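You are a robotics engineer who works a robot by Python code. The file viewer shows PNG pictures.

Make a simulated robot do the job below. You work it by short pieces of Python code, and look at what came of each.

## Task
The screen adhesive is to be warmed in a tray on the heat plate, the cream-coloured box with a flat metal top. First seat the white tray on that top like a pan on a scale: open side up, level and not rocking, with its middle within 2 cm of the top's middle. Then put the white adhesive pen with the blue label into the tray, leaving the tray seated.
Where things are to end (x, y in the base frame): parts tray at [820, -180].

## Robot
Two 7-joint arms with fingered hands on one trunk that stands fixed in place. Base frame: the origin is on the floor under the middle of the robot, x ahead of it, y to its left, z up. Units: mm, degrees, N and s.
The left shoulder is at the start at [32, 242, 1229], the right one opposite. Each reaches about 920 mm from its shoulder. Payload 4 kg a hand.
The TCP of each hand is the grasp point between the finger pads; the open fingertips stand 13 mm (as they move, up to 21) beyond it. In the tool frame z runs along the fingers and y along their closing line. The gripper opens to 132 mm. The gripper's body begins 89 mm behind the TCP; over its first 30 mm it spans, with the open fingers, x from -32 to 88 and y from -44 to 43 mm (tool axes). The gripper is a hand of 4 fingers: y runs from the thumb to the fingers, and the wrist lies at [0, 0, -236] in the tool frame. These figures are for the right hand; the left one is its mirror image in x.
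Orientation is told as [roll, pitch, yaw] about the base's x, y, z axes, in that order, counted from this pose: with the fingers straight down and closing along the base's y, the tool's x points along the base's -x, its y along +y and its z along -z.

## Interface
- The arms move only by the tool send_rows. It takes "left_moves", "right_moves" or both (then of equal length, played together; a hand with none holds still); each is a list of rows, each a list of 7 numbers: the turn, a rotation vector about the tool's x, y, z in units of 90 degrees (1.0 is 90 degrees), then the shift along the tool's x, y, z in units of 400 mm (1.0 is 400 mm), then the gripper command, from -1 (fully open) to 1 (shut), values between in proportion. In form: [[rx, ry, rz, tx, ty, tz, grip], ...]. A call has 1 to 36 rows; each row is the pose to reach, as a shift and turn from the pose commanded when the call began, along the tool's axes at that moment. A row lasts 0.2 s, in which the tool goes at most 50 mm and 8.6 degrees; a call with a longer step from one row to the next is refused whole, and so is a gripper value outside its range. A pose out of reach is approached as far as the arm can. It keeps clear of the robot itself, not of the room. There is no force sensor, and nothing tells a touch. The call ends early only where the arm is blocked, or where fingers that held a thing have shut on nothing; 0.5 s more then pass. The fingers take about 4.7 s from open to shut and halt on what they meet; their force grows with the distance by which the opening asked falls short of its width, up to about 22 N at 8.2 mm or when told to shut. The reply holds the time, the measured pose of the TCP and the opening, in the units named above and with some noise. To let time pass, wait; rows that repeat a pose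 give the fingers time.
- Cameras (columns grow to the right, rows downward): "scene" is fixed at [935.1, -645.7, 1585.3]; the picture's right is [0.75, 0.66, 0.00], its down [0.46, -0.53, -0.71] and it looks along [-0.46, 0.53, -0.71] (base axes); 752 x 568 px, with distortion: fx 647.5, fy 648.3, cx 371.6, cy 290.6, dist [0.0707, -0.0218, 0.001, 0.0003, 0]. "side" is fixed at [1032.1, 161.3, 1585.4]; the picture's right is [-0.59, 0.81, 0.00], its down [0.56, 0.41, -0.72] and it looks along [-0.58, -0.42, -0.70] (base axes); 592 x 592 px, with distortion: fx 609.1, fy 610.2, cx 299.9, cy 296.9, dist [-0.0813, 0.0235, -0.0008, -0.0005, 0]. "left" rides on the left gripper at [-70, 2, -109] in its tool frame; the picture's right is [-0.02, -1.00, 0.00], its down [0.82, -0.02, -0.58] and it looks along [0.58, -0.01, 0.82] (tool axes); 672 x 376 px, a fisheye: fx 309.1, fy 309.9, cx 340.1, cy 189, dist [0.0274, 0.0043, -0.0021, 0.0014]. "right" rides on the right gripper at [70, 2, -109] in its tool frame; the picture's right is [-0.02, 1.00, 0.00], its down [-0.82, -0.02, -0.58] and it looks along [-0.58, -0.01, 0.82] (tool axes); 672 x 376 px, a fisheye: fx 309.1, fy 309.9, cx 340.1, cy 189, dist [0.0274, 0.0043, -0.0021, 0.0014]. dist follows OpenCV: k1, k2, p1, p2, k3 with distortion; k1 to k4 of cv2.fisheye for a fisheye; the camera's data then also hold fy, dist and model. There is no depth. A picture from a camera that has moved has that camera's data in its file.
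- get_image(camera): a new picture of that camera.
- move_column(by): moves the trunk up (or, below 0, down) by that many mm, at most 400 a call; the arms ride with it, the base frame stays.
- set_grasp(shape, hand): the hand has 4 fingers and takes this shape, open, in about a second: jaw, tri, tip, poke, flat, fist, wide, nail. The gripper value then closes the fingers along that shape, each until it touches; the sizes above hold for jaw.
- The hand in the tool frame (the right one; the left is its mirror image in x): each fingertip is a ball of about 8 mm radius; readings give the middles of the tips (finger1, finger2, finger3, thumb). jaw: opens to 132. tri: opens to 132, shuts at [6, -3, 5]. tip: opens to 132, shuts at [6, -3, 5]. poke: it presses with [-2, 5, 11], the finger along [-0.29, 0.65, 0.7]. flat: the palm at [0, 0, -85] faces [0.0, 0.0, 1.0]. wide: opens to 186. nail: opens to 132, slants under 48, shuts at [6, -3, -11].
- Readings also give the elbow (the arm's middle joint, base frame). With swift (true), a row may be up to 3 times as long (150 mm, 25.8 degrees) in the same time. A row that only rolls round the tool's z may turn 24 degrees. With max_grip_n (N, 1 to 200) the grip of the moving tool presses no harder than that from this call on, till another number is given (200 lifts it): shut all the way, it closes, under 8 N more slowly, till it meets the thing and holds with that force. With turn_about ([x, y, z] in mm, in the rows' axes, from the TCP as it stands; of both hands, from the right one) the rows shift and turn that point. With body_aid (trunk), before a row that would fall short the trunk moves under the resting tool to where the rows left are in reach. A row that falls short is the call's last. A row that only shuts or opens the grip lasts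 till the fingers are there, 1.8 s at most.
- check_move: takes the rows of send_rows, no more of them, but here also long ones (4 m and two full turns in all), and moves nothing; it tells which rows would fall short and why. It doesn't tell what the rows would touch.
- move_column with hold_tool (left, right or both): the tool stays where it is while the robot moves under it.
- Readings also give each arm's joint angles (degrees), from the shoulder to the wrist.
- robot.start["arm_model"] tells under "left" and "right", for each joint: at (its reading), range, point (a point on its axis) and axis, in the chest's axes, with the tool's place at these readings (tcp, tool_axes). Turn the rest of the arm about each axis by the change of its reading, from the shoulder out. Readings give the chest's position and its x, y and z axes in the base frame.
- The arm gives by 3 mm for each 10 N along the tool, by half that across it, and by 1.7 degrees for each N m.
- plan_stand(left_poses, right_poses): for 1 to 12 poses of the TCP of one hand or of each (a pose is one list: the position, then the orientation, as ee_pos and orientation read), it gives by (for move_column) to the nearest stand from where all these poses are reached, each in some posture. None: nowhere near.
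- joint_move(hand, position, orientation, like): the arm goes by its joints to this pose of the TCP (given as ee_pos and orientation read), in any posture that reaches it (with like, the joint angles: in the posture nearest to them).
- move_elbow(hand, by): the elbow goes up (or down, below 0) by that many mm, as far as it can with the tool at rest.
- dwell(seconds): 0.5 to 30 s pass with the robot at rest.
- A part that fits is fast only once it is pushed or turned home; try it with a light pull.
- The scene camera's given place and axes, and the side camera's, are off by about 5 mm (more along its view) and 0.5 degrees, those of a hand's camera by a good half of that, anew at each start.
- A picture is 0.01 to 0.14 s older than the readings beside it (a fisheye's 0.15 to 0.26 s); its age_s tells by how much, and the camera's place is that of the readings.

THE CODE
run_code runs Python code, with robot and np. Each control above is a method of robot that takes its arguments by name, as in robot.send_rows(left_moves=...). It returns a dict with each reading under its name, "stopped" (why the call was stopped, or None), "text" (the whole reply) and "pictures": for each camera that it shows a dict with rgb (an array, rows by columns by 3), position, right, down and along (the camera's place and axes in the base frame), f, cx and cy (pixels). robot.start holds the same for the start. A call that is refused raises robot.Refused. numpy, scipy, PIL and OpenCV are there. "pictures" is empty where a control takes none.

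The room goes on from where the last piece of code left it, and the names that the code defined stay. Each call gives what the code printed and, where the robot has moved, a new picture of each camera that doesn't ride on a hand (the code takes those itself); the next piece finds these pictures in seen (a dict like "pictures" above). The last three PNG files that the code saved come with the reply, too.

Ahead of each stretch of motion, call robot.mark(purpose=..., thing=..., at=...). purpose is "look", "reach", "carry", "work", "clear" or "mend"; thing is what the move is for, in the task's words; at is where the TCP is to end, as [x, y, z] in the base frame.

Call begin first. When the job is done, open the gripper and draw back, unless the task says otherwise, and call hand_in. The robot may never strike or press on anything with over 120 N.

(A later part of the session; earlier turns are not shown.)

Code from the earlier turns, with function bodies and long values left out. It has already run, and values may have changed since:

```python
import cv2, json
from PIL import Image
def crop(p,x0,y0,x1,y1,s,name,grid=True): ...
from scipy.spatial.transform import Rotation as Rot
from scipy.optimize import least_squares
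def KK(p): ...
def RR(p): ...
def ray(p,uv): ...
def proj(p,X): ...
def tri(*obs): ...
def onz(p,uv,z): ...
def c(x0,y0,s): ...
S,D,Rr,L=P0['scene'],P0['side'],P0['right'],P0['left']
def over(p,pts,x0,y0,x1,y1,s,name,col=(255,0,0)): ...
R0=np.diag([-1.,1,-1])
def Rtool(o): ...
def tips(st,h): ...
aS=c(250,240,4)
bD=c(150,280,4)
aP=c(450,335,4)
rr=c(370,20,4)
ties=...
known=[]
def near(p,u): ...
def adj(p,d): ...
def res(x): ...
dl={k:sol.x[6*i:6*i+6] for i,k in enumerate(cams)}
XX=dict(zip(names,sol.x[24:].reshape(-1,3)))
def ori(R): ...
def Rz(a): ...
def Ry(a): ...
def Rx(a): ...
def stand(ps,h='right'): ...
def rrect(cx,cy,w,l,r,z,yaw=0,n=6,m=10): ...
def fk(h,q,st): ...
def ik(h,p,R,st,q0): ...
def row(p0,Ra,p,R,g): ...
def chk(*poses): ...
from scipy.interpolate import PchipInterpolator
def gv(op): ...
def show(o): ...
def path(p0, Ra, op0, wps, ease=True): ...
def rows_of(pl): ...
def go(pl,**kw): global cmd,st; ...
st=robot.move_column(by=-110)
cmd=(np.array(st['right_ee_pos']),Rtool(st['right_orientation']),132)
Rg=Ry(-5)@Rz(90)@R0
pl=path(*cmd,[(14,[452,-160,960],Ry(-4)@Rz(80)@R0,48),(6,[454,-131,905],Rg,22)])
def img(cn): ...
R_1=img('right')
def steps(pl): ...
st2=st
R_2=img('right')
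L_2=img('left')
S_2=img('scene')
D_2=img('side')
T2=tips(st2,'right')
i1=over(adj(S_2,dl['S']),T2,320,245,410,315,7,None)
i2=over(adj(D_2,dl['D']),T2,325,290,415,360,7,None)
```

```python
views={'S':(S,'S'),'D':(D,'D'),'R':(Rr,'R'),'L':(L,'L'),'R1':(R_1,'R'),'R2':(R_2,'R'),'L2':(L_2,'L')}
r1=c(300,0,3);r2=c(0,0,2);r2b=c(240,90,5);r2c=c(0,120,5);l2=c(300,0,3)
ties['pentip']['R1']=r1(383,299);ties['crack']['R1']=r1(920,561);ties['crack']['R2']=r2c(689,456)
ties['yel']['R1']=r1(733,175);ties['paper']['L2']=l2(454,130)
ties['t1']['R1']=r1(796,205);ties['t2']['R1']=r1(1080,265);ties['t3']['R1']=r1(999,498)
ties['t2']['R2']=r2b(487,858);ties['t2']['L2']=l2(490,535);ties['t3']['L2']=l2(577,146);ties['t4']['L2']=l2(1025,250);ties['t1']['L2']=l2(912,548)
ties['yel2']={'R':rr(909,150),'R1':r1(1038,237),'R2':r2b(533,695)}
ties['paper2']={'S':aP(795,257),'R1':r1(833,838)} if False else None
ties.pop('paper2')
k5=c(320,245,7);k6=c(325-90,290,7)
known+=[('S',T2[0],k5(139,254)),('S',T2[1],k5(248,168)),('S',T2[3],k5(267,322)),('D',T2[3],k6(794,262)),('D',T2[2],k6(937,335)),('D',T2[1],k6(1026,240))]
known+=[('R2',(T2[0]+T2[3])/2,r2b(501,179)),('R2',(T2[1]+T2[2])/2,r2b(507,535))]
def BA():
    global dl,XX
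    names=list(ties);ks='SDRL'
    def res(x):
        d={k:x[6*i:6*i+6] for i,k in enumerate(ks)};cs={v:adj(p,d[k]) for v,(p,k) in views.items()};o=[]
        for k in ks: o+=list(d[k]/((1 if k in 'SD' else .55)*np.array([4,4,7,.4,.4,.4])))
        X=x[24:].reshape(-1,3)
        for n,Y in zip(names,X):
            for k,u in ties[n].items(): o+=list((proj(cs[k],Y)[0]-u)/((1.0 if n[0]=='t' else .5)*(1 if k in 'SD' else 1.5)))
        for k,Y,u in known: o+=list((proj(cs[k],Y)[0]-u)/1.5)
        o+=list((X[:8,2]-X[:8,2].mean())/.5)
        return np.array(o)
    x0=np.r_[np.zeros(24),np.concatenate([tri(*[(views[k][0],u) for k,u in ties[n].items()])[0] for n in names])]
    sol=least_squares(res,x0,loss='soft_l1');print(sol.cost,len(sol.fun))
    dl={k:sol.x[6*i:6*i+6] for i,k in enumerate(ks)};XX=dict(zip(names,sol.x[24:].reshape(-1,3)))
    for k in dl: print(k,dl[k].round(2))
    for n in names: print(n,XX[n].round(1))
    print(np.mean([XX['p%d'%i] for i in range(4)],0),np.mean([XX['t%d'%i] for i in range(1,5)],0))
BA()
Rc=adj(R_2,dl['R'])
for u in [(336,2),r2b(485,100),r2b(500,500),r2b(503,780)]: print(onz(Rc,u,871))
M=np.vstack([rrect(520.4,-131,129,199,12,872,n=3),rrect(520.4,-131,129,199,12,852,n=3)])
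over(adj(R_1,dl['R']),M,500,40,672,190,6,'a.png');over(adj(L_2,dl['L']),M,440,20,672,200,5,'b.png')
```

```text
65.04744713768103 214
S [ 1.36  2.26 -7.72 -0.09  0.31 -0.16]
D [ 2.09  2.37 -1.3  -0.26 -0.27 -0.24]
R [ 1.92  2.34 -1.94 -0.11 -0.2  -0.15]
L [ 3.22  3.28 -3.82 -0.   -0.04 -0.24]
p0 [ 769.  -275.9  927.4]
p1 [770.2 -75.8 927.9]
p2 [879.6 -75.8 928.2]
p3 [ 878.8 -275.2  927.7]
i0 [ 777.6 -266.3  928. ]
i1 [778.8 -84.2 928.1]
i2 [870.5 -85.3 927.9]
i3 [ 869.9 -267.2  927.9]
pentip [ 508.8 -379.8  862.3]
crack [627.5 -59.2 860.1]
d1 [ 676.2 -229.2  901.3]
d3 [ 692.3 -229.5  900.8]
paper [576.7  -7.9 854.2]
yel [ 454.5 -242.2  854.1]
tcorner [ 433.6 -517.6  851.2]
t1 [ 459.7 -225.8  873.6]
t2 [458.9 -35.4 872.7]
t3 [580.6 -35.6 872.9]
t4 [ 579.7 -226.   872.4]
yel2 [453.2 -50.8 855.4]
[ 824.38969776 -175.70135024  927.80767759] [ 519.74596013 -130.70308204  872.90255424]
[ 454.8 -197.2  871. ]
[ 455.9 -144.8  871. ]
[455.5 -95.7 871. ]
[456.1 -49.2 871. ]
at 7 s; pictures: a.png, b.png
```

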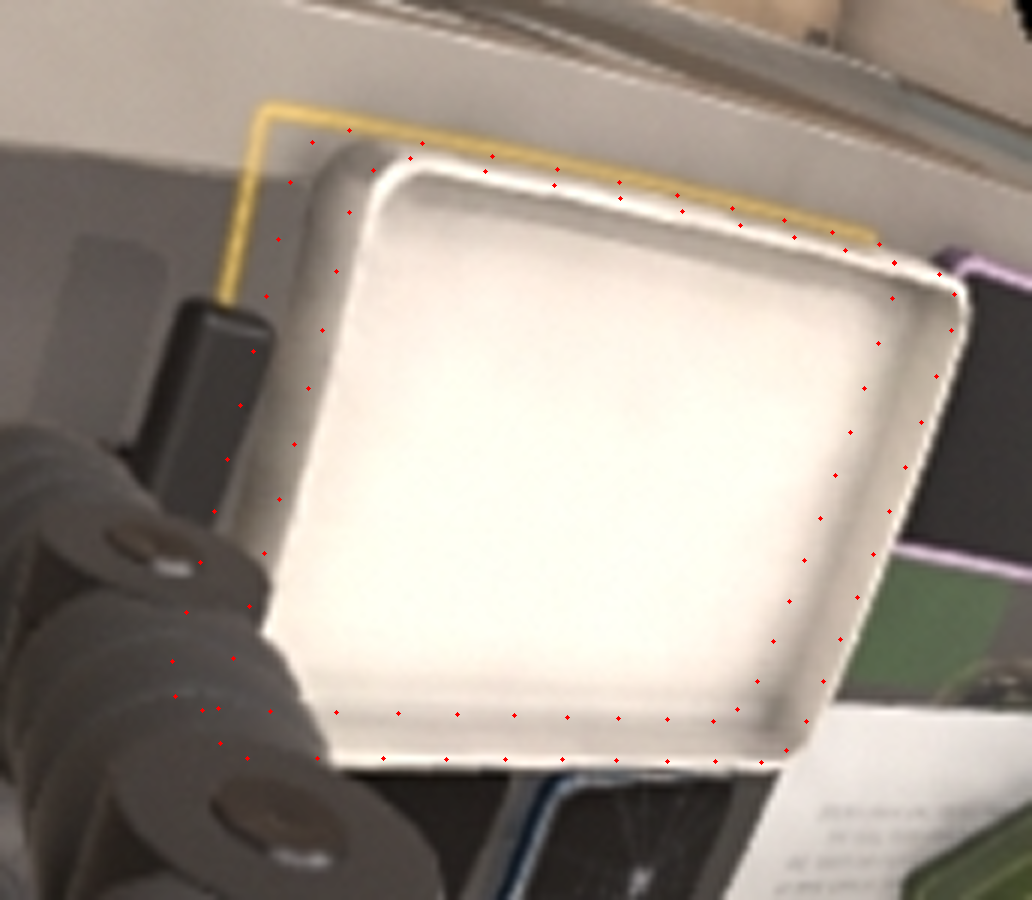

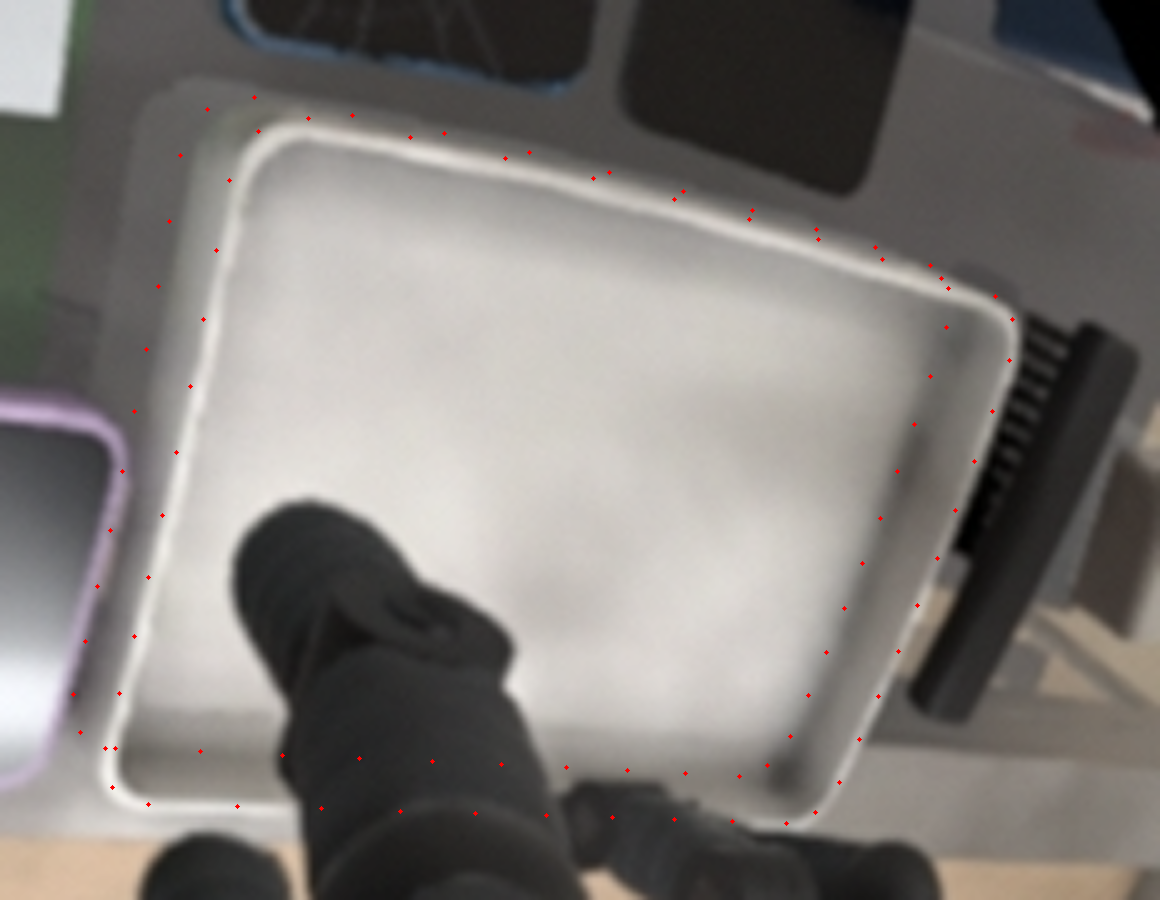

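```python
cmd=(np.array(st['right_ee_pos']),Rtool(st['right_orientation']),22)
Rg=Ry(-10)@Rz(90)@R0;pg=np.array([455.4,-130.7,869.6])
robot.mark(purpose='reach',thing='white tray',at=list(pg))
pl=path(*cmd,[(5,pg,Rg,15)])+[(pg,Rg,0)]
go(pl);st3=st
R_3=img('right');L_3=img('left');S_3=img('scene');D_3=img('side')
def quad(M,ps,boxes,name,W=600,H=450):
    ims=[]
    for (p,k),b in zip(ps,boxes):
        q=adj(p,dl[k])
        if b is None:
            u=proj(q,M);m=(u.min(0)+u.max(0))/2;x0=int(np.clip(m[0]-100,0,p['rgb'].shape[1]-200));y0=int(np.clip(m[1]-80,0,p['rgb'].shape[0]-150));b=(x0,y0,x0+200,y0+150)
        ims.append(cv2.resize(over(q,M,*b,W/(b[2]-b[0]),None),(W,H)))
    Image.fromarray(np.vstack([np.hstack(ims[:2]),np.hstack(ims[2:])]) if len(ims)==4 else np.hstack(ims)).save(name)
M=rrect(519.7,-130.7,127,196.5,11,873,n=3)
quad(M,[(S_3,'S'),(D_3,'D'),(R_3,'R'),(L_3,'L')],[None,None,(40,0,520,360),(432,20,672,200)],'a.png')
```

```text
{'stopped': None, 'clock': 9.8, 'right_ee_pos': [456.1, -130.2, 867.2], 'right_orientation': [-10.0, 0.1, 89.9], 'right_opening': 1.5, 'right_fingertips': [[17.9, 7.0, 3.5], [-18.5, 6.4, 4.4], [-18.1, -6.3, 3.9], [17.5, -5.6, 4.0]], 'right_joint angles': [90.5, 40.3, -85.8, 122.5, -103.7, 91.4, 81.7], 'right_elbow': [339.3, -446.1, 1087.8], 'left_ee_pos': [537.3, 83.6, 990.2], 'chest position': [30.5, -0.6, 1117.0]}
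at 10 s; pictures: scene, side, a.png
```

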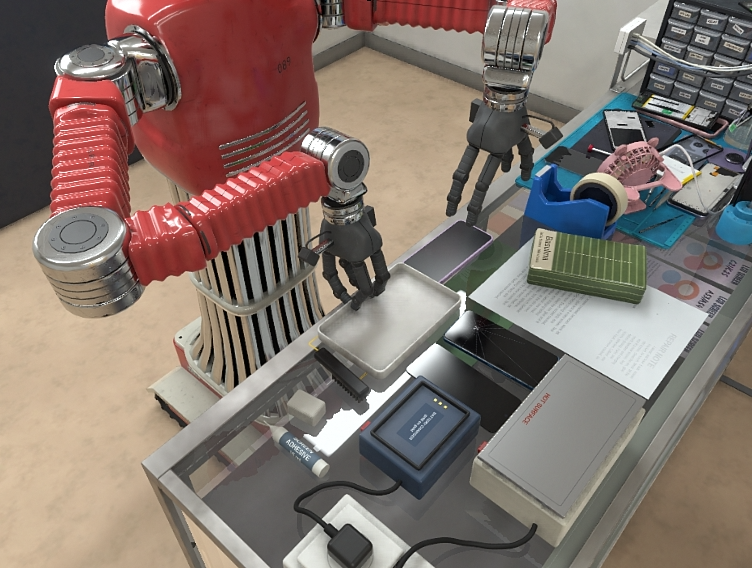

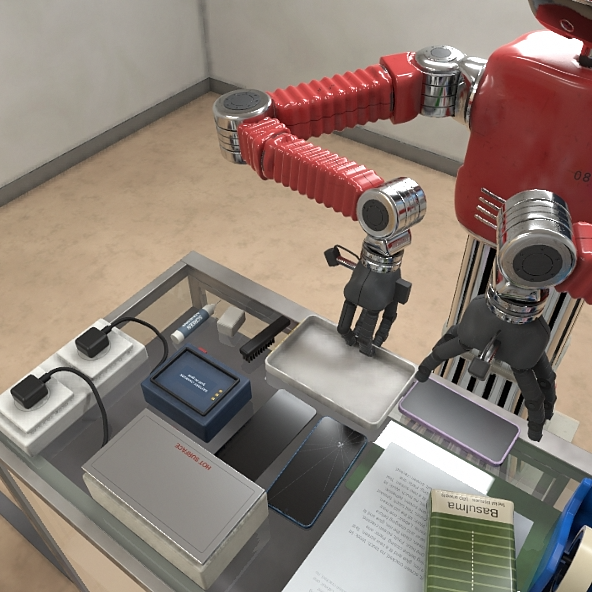

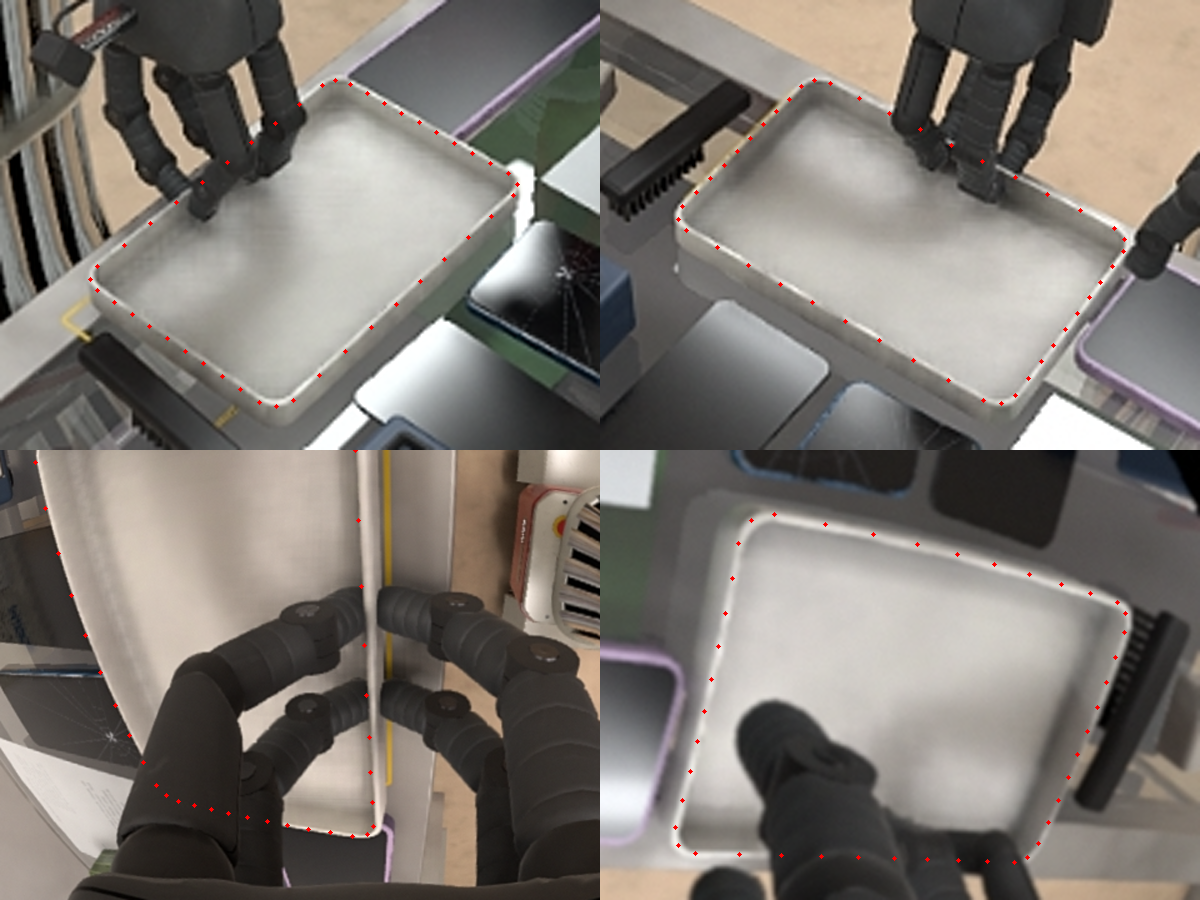

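```python
cmd=(np.array(st['right_ee_pos']),Rg,0)
robot.mark(purpose='carry',thing='white tray',at=[759,-177,942])
pl=path(*cmd,[(6,cmd[0]+[0,0,35],Rg,0)])
go(pl);st4=st
R_4=img('right');L_4=img('left');S_4=img('scene');D_4=img('side')
M=rrect(519.7,-130.7,127,196.5,11,873+35,n=3)
quad(M,[(S_4,'S'),(D_4,'D'),(R_4,'R'),(L_4,'L')],[None,None,(40,0,520,360),(432,20,672,200)],'a.png')
```

```text
{'stopped': None, 'clock': 11.3, 'right_ee_pos': [457.4, -131.2, 902.8], 'right_orientation': [-10.1, 0.1, 89.9], 'right_opening': 1.5, 'right_fingertips': [[17.9, 7.0, 3.5], [-18.5, 6.4, 4.4], [-18.1, -6.3, 3.9], [17.5, -5.6, 4.0]], 'right_joint angles': [93.6, 40.1, -82.9, 122.3, -99.2, 94.3, 81.4], 'right_elbow': [341.4, -446.0, 1104.5], 'left_ee_pos': [537.3, 83.5, 990.1], 'chest position': [30.4, -0.6, 1117.1]}
at 11 s; pictures: scene, side, a.png
```

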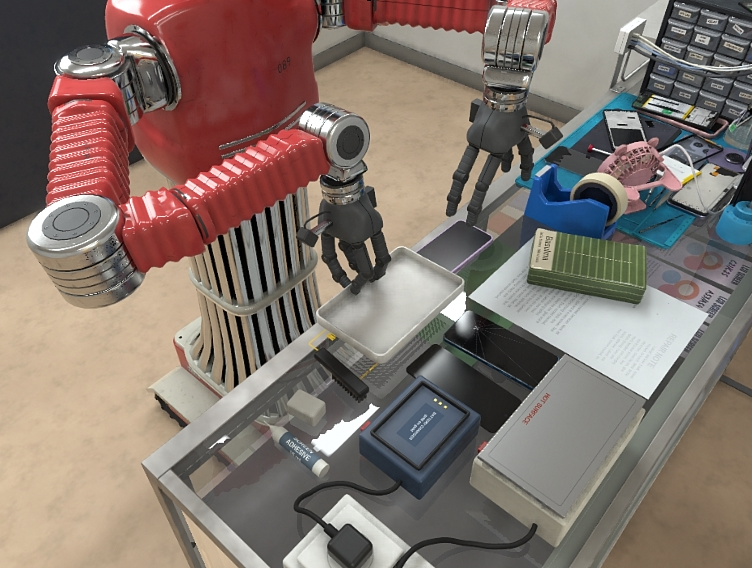

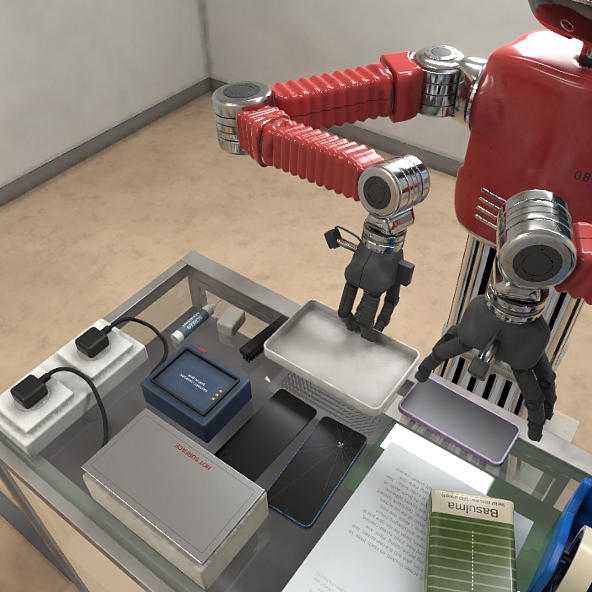

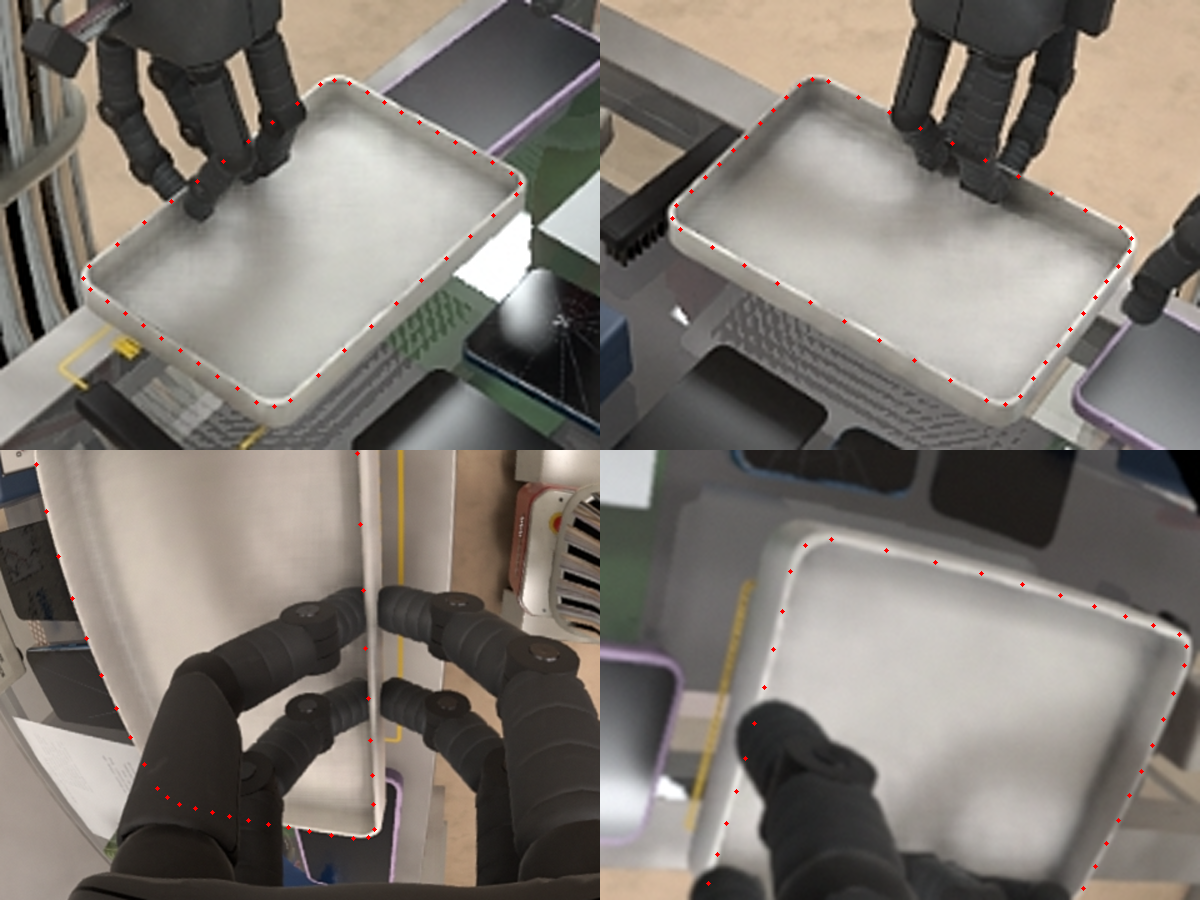

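```python
cmd=(np.array([457.0,-130.9,902.6]),Rg,0)
pl=path(*cmd,[(7,[540,-143,968],Rg,0),(8,[725,-172,972],Rg,0),(6,[759,-176.5,952],Rg,0)])
t=robot.check_move(right_moves=rows_of(pl+[(np.array([759,-176.5,939]),Rg,0)]))['text'];print(t,steps(pl))
if t.startswith('every row'):
    go(pl);st5=st
    R_5=img('right');S_5=img('scene');D_5=img('side')
    d=np.array(st['right_ee_pos'])-st3['right_ee_pos']
    M=np.vstack([rrect(519.7,-130.7,127,196.5,11,873,n=3)+d,[XX['p%d'%i] for i in range(4)]])
    quad(M,[(S_5,'S'),(D_5,'D')],[(440,315,690,565),(50,342,300,592)],'a.png',700,700)
    over(adj(R_5,dl['R']),M,0,0,672,376,2,'b.png')
```

```text
every row is in reach
right fingertips at the last pose, as now bent (base frame): [[752.0, -194.0, 935.0], [752.0, -158.0, 935.0], [765.0, -158.0, 938.0], [765.0, -194.0, 938.0]] (np.float64(29.0), np.float64(0.0))
{'stopped': None, 'clock': 15.9, 'right_ee_pos': [757.2, -176.0, 953.9], 'right_orientation': [-10.0, 0.0, 89.9], 'right_opening': 1.5, 'right_fingertips': [[17.9, 7.0, 3.5], [-18.5, 6.4, 4.4], [-18.1, -6.3, 3.9], [17.5, -5.6, 4.0]], 'right_joint angles': [100.6, 8.2, -82.3, 29.2, -99.0, 88.3, 20.9], 'right_elbow': [401.2, -262.9, 1149.1], 'left_ee_pos': [537.3, 83.4, 990.2], 'chest position': [30.9, -0.1, 1119.4]}
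at 16 s; pictures: scene, side, a.png, b.png
```

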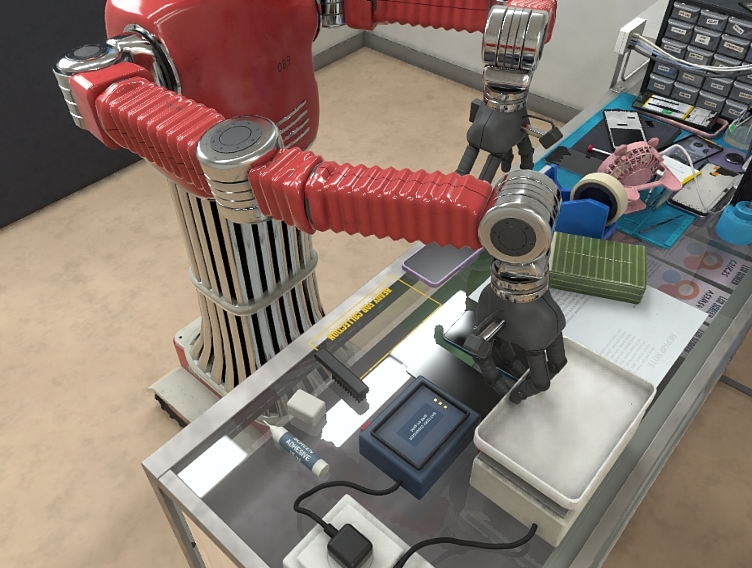

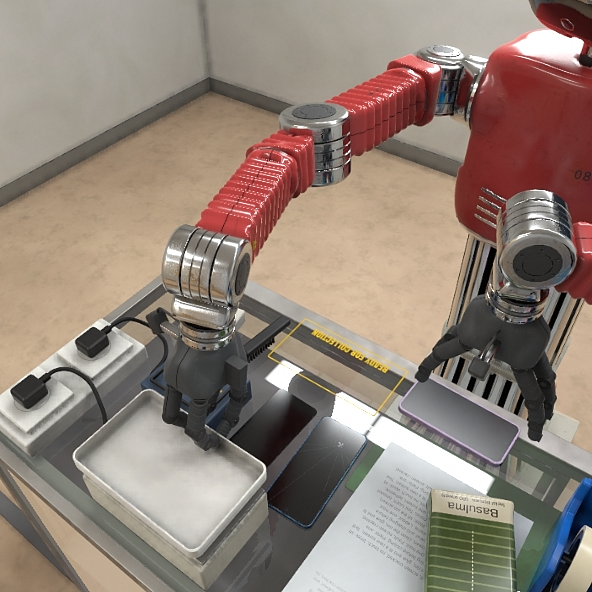

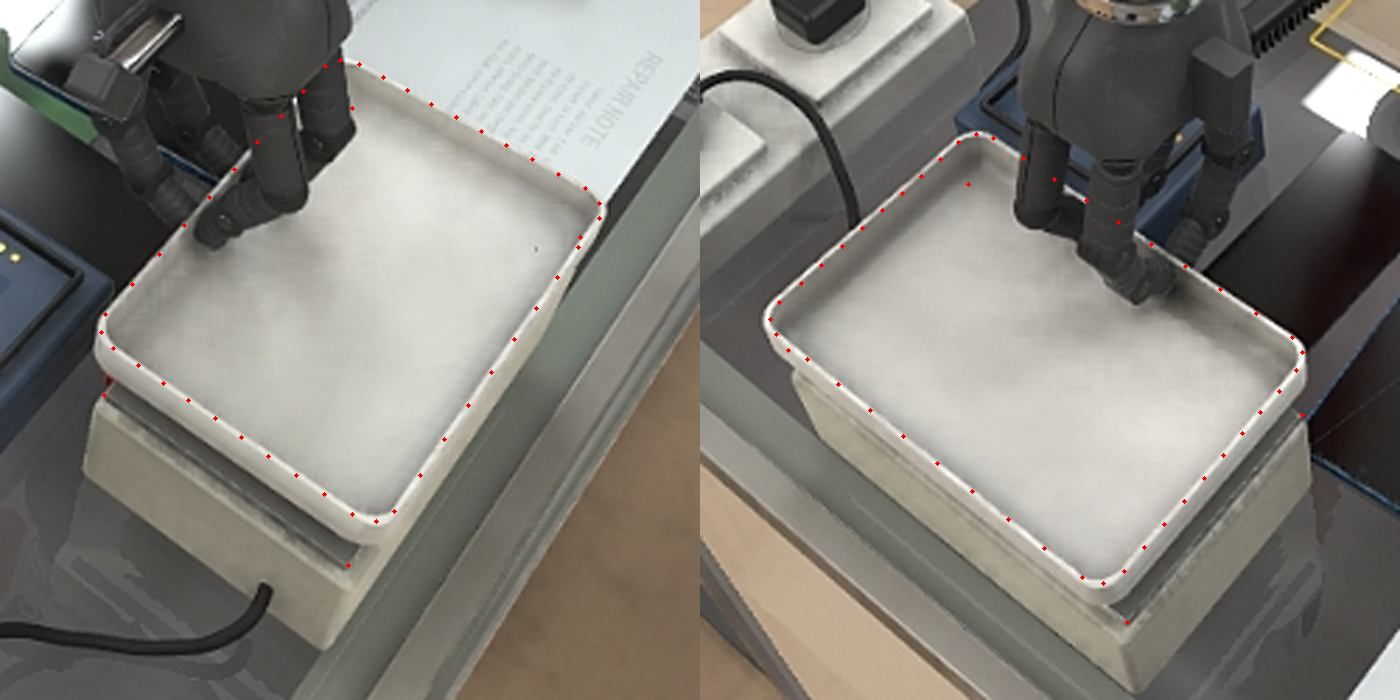

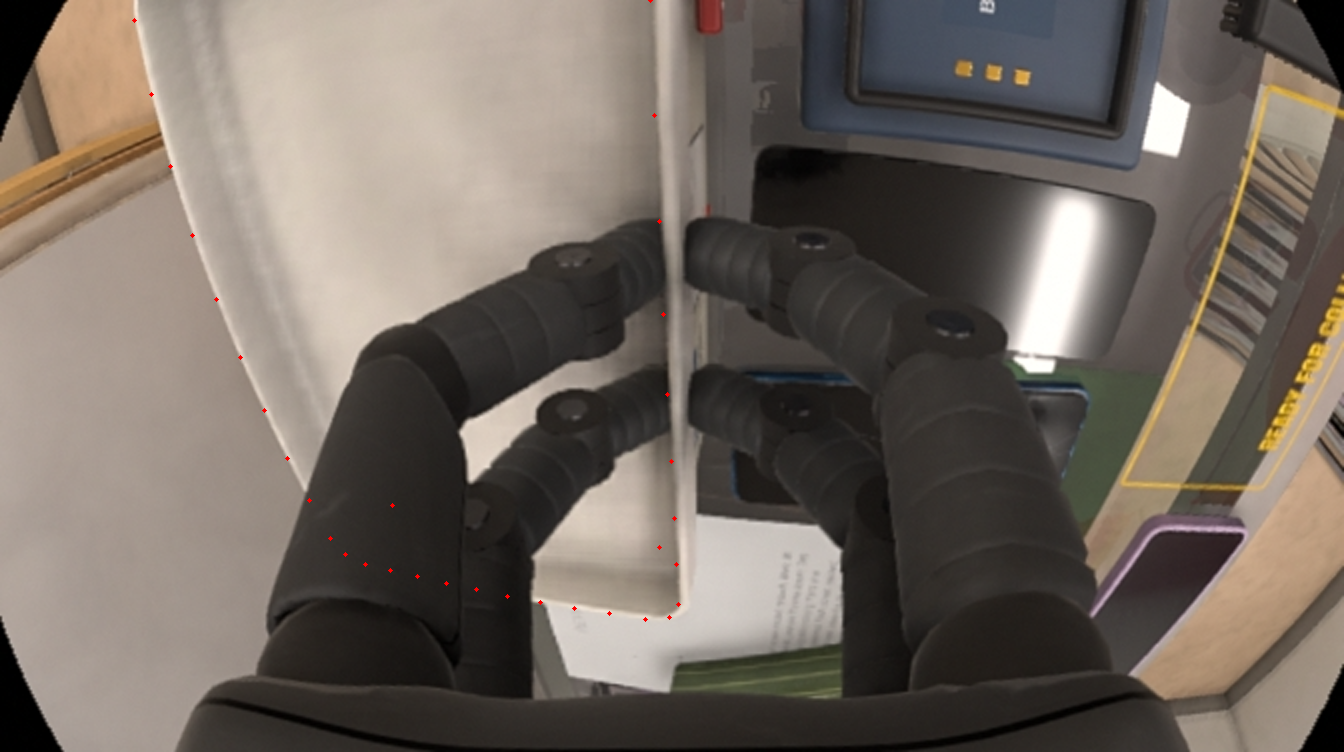

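```python
cmd=(np.array(st['right_ee_pos']),Rg,0)
pp=np.array([759,-176,940.8])
robot.mark(purpose='carry',thing='white tray',at=list(pp))
go(path(*cmd,[(5,pp,Rg,0)]));st6=st
R_6=img('right');S_6=img('scene');D_6=img('side')
Sa,Da,R1a,R0a=adj(S,dl['S']),adj(D,dl['D']),adj(R_1,dl['R']),adj(Rr,dl['R'])
print('pen edges')
for u,v in [((345,412),(398,415)),((331,548),(380,553))]:
    A,B=onz(R1a,r1(*u),862.3),onz(R1a,r1(*v),862.3);da,db=ray(R1a,r1(*u))[1],ray(R1a,r1(*v))[1]
    print((A+B)/2,np.arccos(da@db)*np.linalg.norm((A+B)/2-R1a['position']))
print('tail',tri((Sa,aS(297,924)),(Da,bD(103,238))),'shoulder',onz(R1a,r1(375,378),862.3))
for u,v,w in [((149,655),(326,102),(470,332)),((197,597),(380,122),(545,325)),((303,652),(323,200),(553,443)),((252,710),(269,172),(480,457))]:
    print('block',tri((Sa,aS(*u)),(Da,bD(*v)),(R1a,r1(*w))))
Rc=adj(R_2,dl['R']);Rt=Rtool(st2['right_orientation']);pt=np.array(st2['right_ee_pos'])
for n,u,xp in [('dip+',(870,243),27),('dip-',(512,262),27),('pip+',(1002,328),28),('pip-',(362,385),18),('dip+ out',(912,250),27),('pip+ out',(1056,345),28),('far dip+',(845,405),-9)]:
    o,dd=ray(Rc,r2(*u));o=Rt.T@(o-pt);dd=Rt.T@dd;print(n,(o+dd*(xp-o[0])/dd[0]).round(1))
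M=np.vstack([rrect(519.7,-130.7,127,196.5,11,873,n=3)+np.array(st['right_ee_pos'])-st3['right_ee_pos']])
quad(M,[(S_6,'S'),(D_6,'D')],[(440,315,690,565),(50,342,300,592)],'a.png',700,700)
Image.fromarray(np.vstack([R_5['rgb'],R_6['rgb']])).save('b.png')
```

```text
{'stopped': None, 'clock': 17.2, 'right_ee_pos': [760.5, -175.9, 943.2], 'right_orientation': [-10.2, 0.1, 89.9], 'right_opening': 1.4, 'right_fingertips': [[17.9, 7.0, 3.5], [-18.5, 6.4, 4.4], [-18.1, -6.3, 3.9], [17.5, -5.6, 4.0]], 'right_joint angles': [99.7, 8.0, -82.4, 28.7, -99.2, 87.1, 20.7], 'right_elbow': [404.9, -261.2, 1145.0], 'left_ee_pos': [536.9, 83.7, 990.4], 'chest position': [30.5, 0.1, 1119.6]}
pen edges
[ 553.  -379.   862.3] 19.624117294330212
[ 613.6  -378.55  862.3 ] 19.890424297744616
tail (array([ 619.7, -379.4,  859.6]), [0.3, 0.3]) shoulder [ 538.8 -379.3  862.3]
block (array([ 517.8, -347.3,  871.6]), [2.3, 1.2, 1.8])
block (array([ 513.9, -320.5,  872.9]), [1.8, 1.1, 1.3])
block (array([ 559.3, -311.2,  874. ]), [1.3, 1.8, 2.0])
block (array([ 563.2, -339.2,  875.5]), [1.0, 0.8, 0.9])
dip+ [ 27.   33.5 -11.5]
dip- [ 27.  -28.6 -16.2]
pip+ [ 28.   44.5 -42.8]
pip- [ 18.  -50.  -38.6]
dip+ out [ 27.   40.5 -14.3]
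pip+ out [ 28.   51.1 -47.2]
far dip+ [ -9.   33.2 -11.4]
at 17 s; pictures: scene, side, a.png, b.png
```

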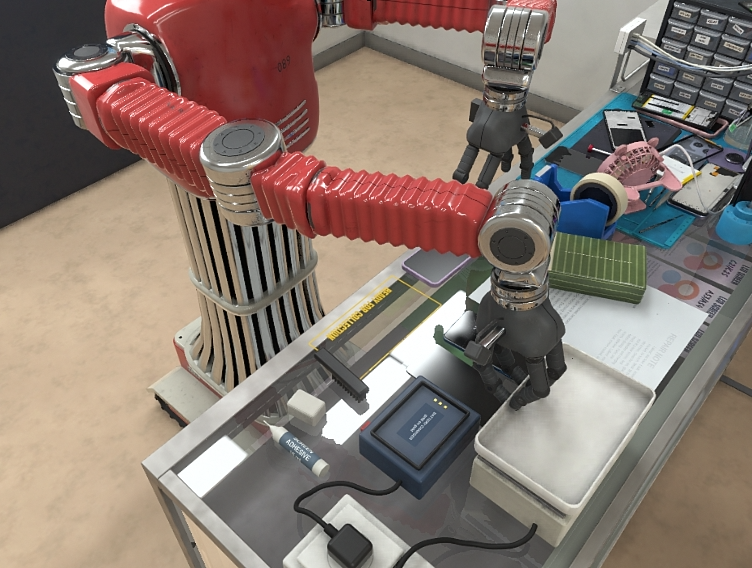

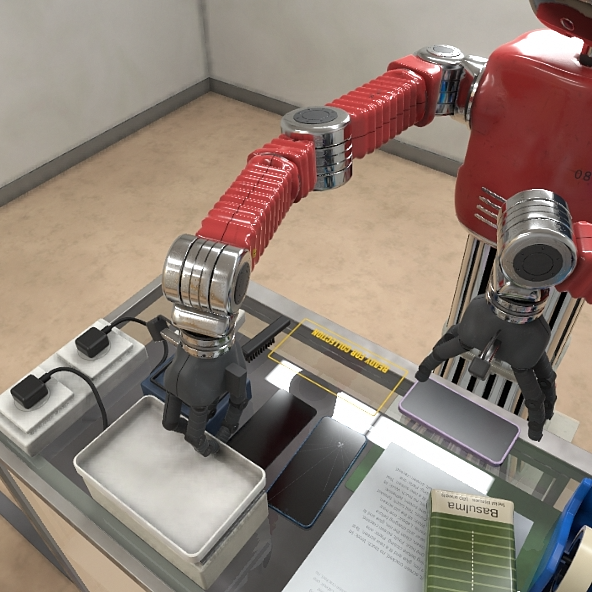

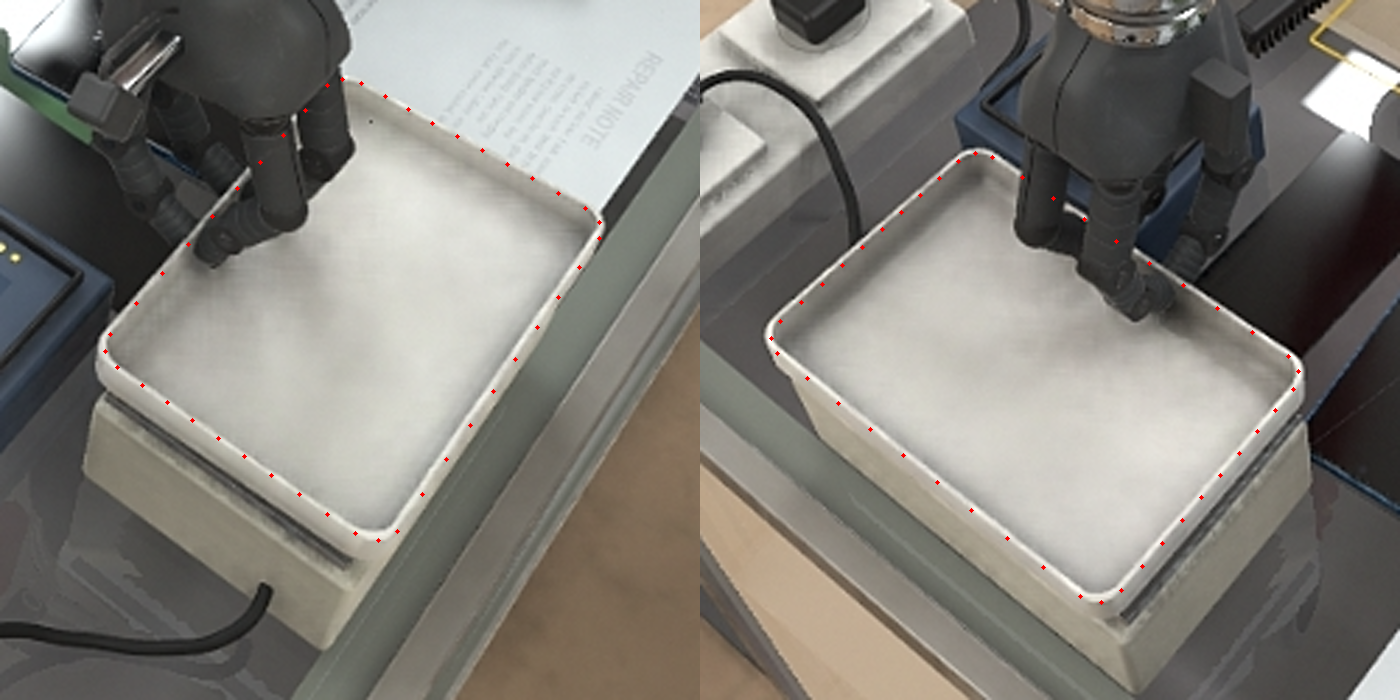

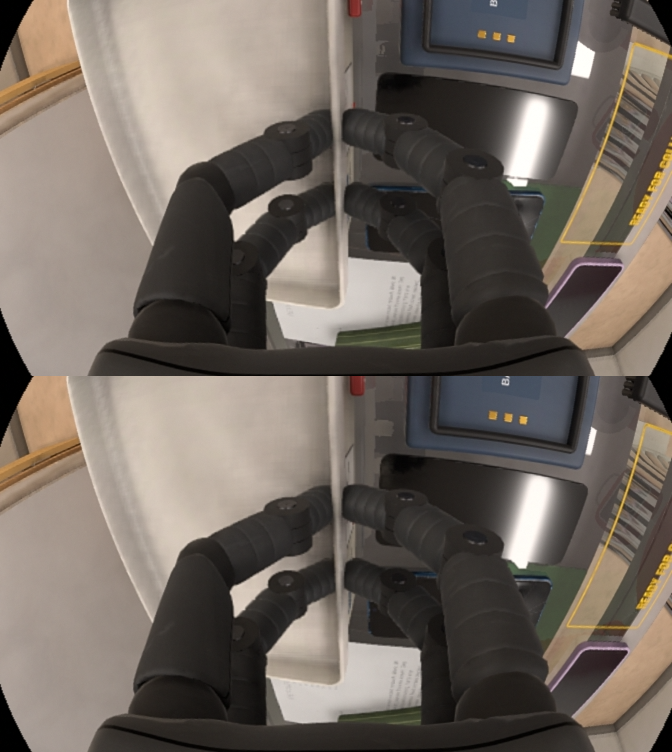

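```python
cab=[r1(200,700),r1(210,620),r1(240,585),r1(280,573),r1(320,583),r1(355,615),r1(375,680),r1(415,727)]
gS=cv2.GaussianBlur(S['rgb'].mean(2),(0,0),1);gD=cv2.GaussianBlur(D['rgb'].mean(2),(0,0),1);gR=cv2.GaussianBlur(Rr['rgb'].mean(2),(0,0),1)
from scipy.ndimage import map_coordinates as mc
CB=[]
for u in cab:
    zs=np.arange(852,935,1.);Ps=np.array([onz(R1a,u,z) for z in zs])
    sc=sum(mc(g,proj(p,Ps).T[::-1],order=1,mode='nearest') for g,p in [(gS,Sa),(gD,Da),(gR,R0a)])
    i=sc.argmin();CB.append(Ps[i]);print(Ps[i],sc[i].round())
CB=np.array(CB)
Mp=np.vstack([CB,[[x,-379.2,862] for x in (509,539,553,585,613.5,621)]])
quad(Mp,[(S,'S'),(D,'D')],[None,None],'a.png',700,525)
```

```text
[ 657.5 -443.1  899. ] 138.0
[ 635.1 -438.2  877. ] 144.0
[ 627.2 -425.3  865. ] 141.0
[ 627.5 -407.8  857. ] 129.0
[ 633.9 -390.2  856. ] 134.0
[ 653.1 -372.3  854. ] 136.0
[ 686.2 -359.8  860. ] 152.0
[ 704.6 -340.7  873. ] 121.0
at 17 s; pictures: a.png
```

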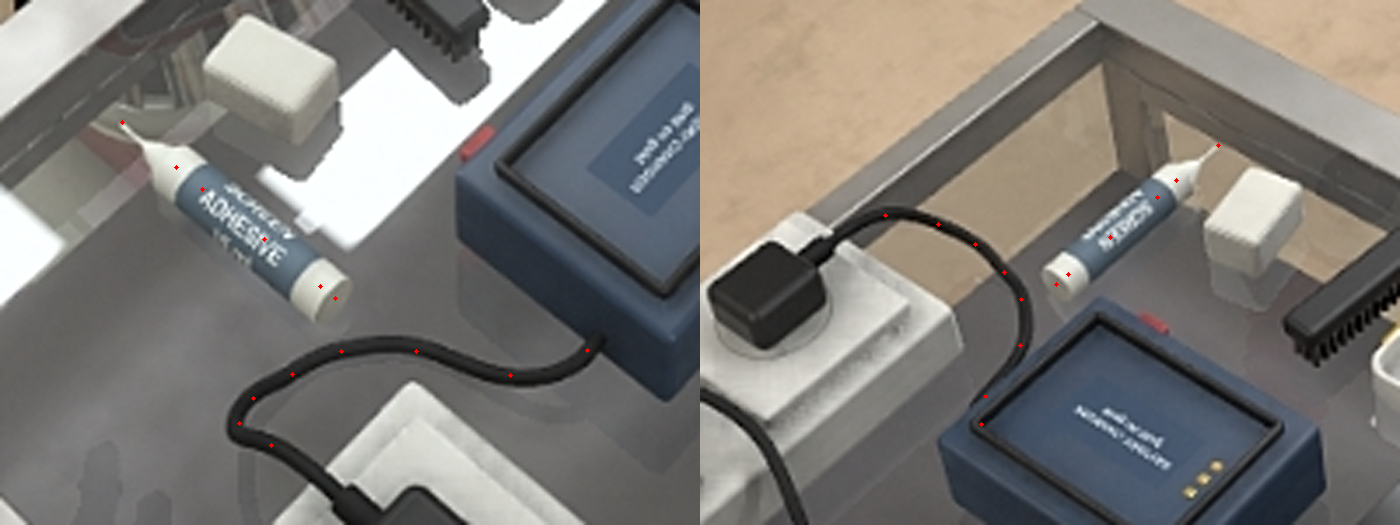

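```python
LP=np.array([18,0,5.])
def tcp_for(g,R): return np.array(g,float)-R@LP
def fing(p,R,op):
    y=op/2+8;pts=[]
    for sx in (18,-18):
        for sy in (1,-1):
            ch=np.array([[sx,sy*y,5],[sx,sy*(y+14),-12],[sx,sy*(45+(y-19)*.65),-43],[sx,sy*32,-89]])
            for a,b in zip(ch,ch[1:]): pts+=[a+(b-a)*s for s in np.linspace(0,1,12)]
    return np.array(pts)@R.T+p
def boxd(P,cn,half,yaw):
    q=np.abs((P-cn)@Rz(yaw))-half;return np.linalg.norm(np.maximum(q,0),axis=1)
for th,yw,gx in [(32,0,585),(32,-4,585),(30,0,585),(30,-4,583),(30,0,588)]:
    R=Rz(yw)@Ry(-th)@R0;print(th,yw,gx,round(boxd(fing(tcp_for([gx,-380.5,862],R),R,30),np.array([538.5,-329.5,863]),np.array([24,15.5,12.5]),10).min()-8.5,1))
Rp=Rz(-2)@Ry(-31)@R0;gp=np.array([586,-380.5,862.])
cmd=(np.array([760,-176,941.5]),Rg,0)
pl=[(cmd[0],Rg,18)]+path(cmd[0],Rg,18,[(4,[756,-178,985],Rg,22),(14,tcp_for([600,-365,950],Rp),Rz(5)@Ry(-30)@R0,30),(5,tcp_for(gp+[0,0,35],Rp),Rp,30)])
print(steps(pl),robot.check_move(right_moves=rows_of(pl+[(tcp_for(gp,Rp),Rp,30)]))['text'])
print(ik('right',tcp_for(gp,Rp),Rp,st,np.array(st['right_joint angles'])))
for ps,th,ro,gx in [(32,35,0,834),(32,35,3,834),(35,35,4,832),(40,35,5,829),(45,34,8,826),(30,37,0,836)]:
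    R=Rz(ps)@Rx(-ro)@Ry(-th)@R0;p=tcp_for([gx,-172,941],R)
    print(ps,th,ro,R[:,2].round(2),ik('right',p,R,st,np.array(st['right_joint angles'])),robot.check_move(right_moves=rows_of([(p+[0,0,30],R,0),(p,R,0)]))['text'].split('\n')[0][:110])
```

```text
32 0 585 1.5
32 -4 585 3.8
30 0 585 2.3
30 -4 583 2.9
30 0 588 4.9
(np.float64(23.4), np.float64(8.9)) every row is in reach
right fingertips at the last pose, as now bent (base frame): [[585.0, -373.0, 862.0], [616.0, -374.0, 881.0], [616.0, -387.0, 881.0], [585.0, -386.0, 862.0]]
(array([  77.,   68.,  -72.,  108., -119.,   69.,  135.]), 0.0)
32 35 0 [ 0.49  0.3  -0.82] (array([ 96.,   9., -72.,  20., -93.,  63.,  66.]), 0.0) every row is in reach
32 35 3 [ 0.51  0.27 -0.82] (array([ 95.,  12., -73.,  28., -97.,  62.,  71.]), 0.0) every row is in reach
35 35 4 [ 0.5   0.28 -0.82] (array([ 95.,  12., -73.,  29., -97.,  63.,  68.]), 0.0) every row is in reach
40 35 5 [ 0.49  0.31 -0.82] (array([ 95.,  13., -72.,  29., -95.,  63.,  61.]), 0.0) every row is in reach
45 34 8 [ 0.48  0.31 -0.82] (array([ 95.,  14., -72.,  31., -95.,  64.,  57.]), 0.0) every row is in reach
30 37 0 [ 0.52  0.3  -0.8 ] (array([ 94.,  13., -72.,  29., -96.,  61.,  73.]), 0.0) every row is in reach
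at 17 s; pictures: scene, side
```

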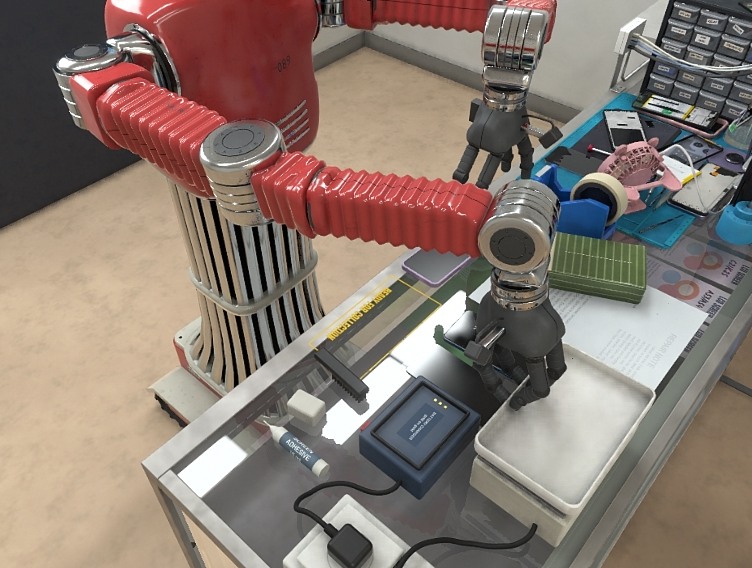

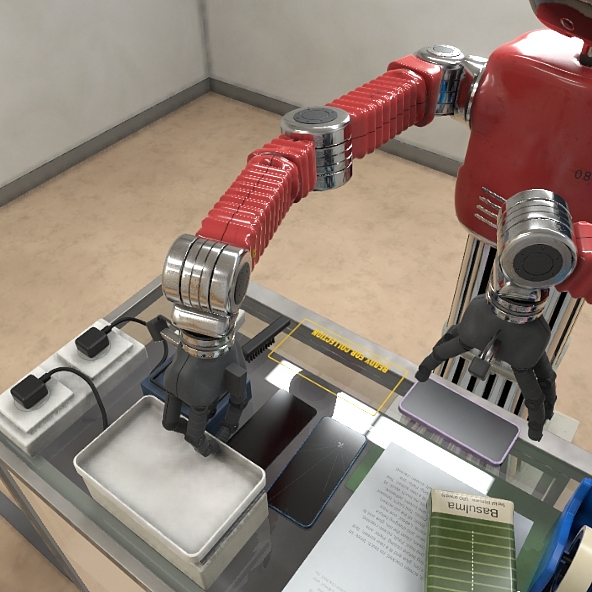

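```python
Rp=Rz(-2)@Ry(-32)@R0
robot.mark(purpose='clear',thing='white tray',at=[756,-178,980])
go([(cmd[0],Rg,18)]+path(cmd[0],Rg,18,[(4,[756,-178,980],Rg,22)]))
robot.mark(purpose='reach',thing='white adhesive pen',at=list(tcp_for(gp,Rp)))
pl=path(*cmd,[(15,tcp_for([600,-365,950],Rp),Rz(5)@Ry(-30)@R0,30),(5,tcp_for(gp+[0,0,35],Rp),Rp,30)])
print(steps(pl),[round(fing(*q)[:,2].min()-8) for q in pl])
go(pl);st7=st
R_7=img('right');S_7=img('scene');D_7=img('side');L_7=img('left')
Mp=np.array([[x,-379.2,861.5] for x in (509,539,553,585,613.5,621)])
quad(np.vstack([Mp,tips(st,'right')]),[(S_7,'S'),(D_7,'D')],[None,None],'a.png',700,525)
over(adj(R_7,dl['R']),np.vstack([Mp,tips(st,'right'),tips(st,'right')-[0,0,35]]),140,0,540,300,3,'b.png')
```

```text
{'stopped': None, 'clock': 19.4, 'right_ee_pos': [755.6, -176.8, 979.7], 'right_orientation': [-10.1, 0.1, 89.9], 'right_opening': 22.0, 'right_fingertips': [[17.4, 19.1, 5.2], [-17.9, 19.0, 4.3], [-17.8, -19.0, 5.6], [18.0, -19.0, 4.6]], 'right_joint angles': [102.8, 8.3, -82.0, 29.3, -98.5, 90.4, 20.8], 'right_elbow': [401.7, -262.8, 1160.8], 'left_ee_pos': [537.3, 83.6, 990.2], 'chest position': [30.9, 0.0, 1119.4]}
(np.float64(22.2), np.float64(8.2)) [964, 963, 962, 960, 959, 957, 956, 954, 952, 951, 950, 948, 946, 945, 942, 935, 922, 907, 894, 889]
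{'stopped': None, 'clock': 23.9, 'right_ee_pos': [597.2, -380.2, 909.6], 'right_orientation': [-0.1, -32.0, -1.9], 'right_opening': 28.7, 'right_fingertips': [[17.9, 23.3, 4.6], [-18.6, 22.3, 4.3], [-17.6, -22.5, 5.9], [17.8, -22.6, 5.2]], 'right_joint angles': [84.0, 68.8, -76.0, 109.4, -115.7, 70.2, 135.2], 'right_elbow': [204.3, -561.4, 1092.0], 'left_ee_pos': [537.1, 83.5, 990.3], 'chest position': [31.3, -0.9, 1119.7]}
at 24 s; pictures: scene, side, a.png, b.png
```

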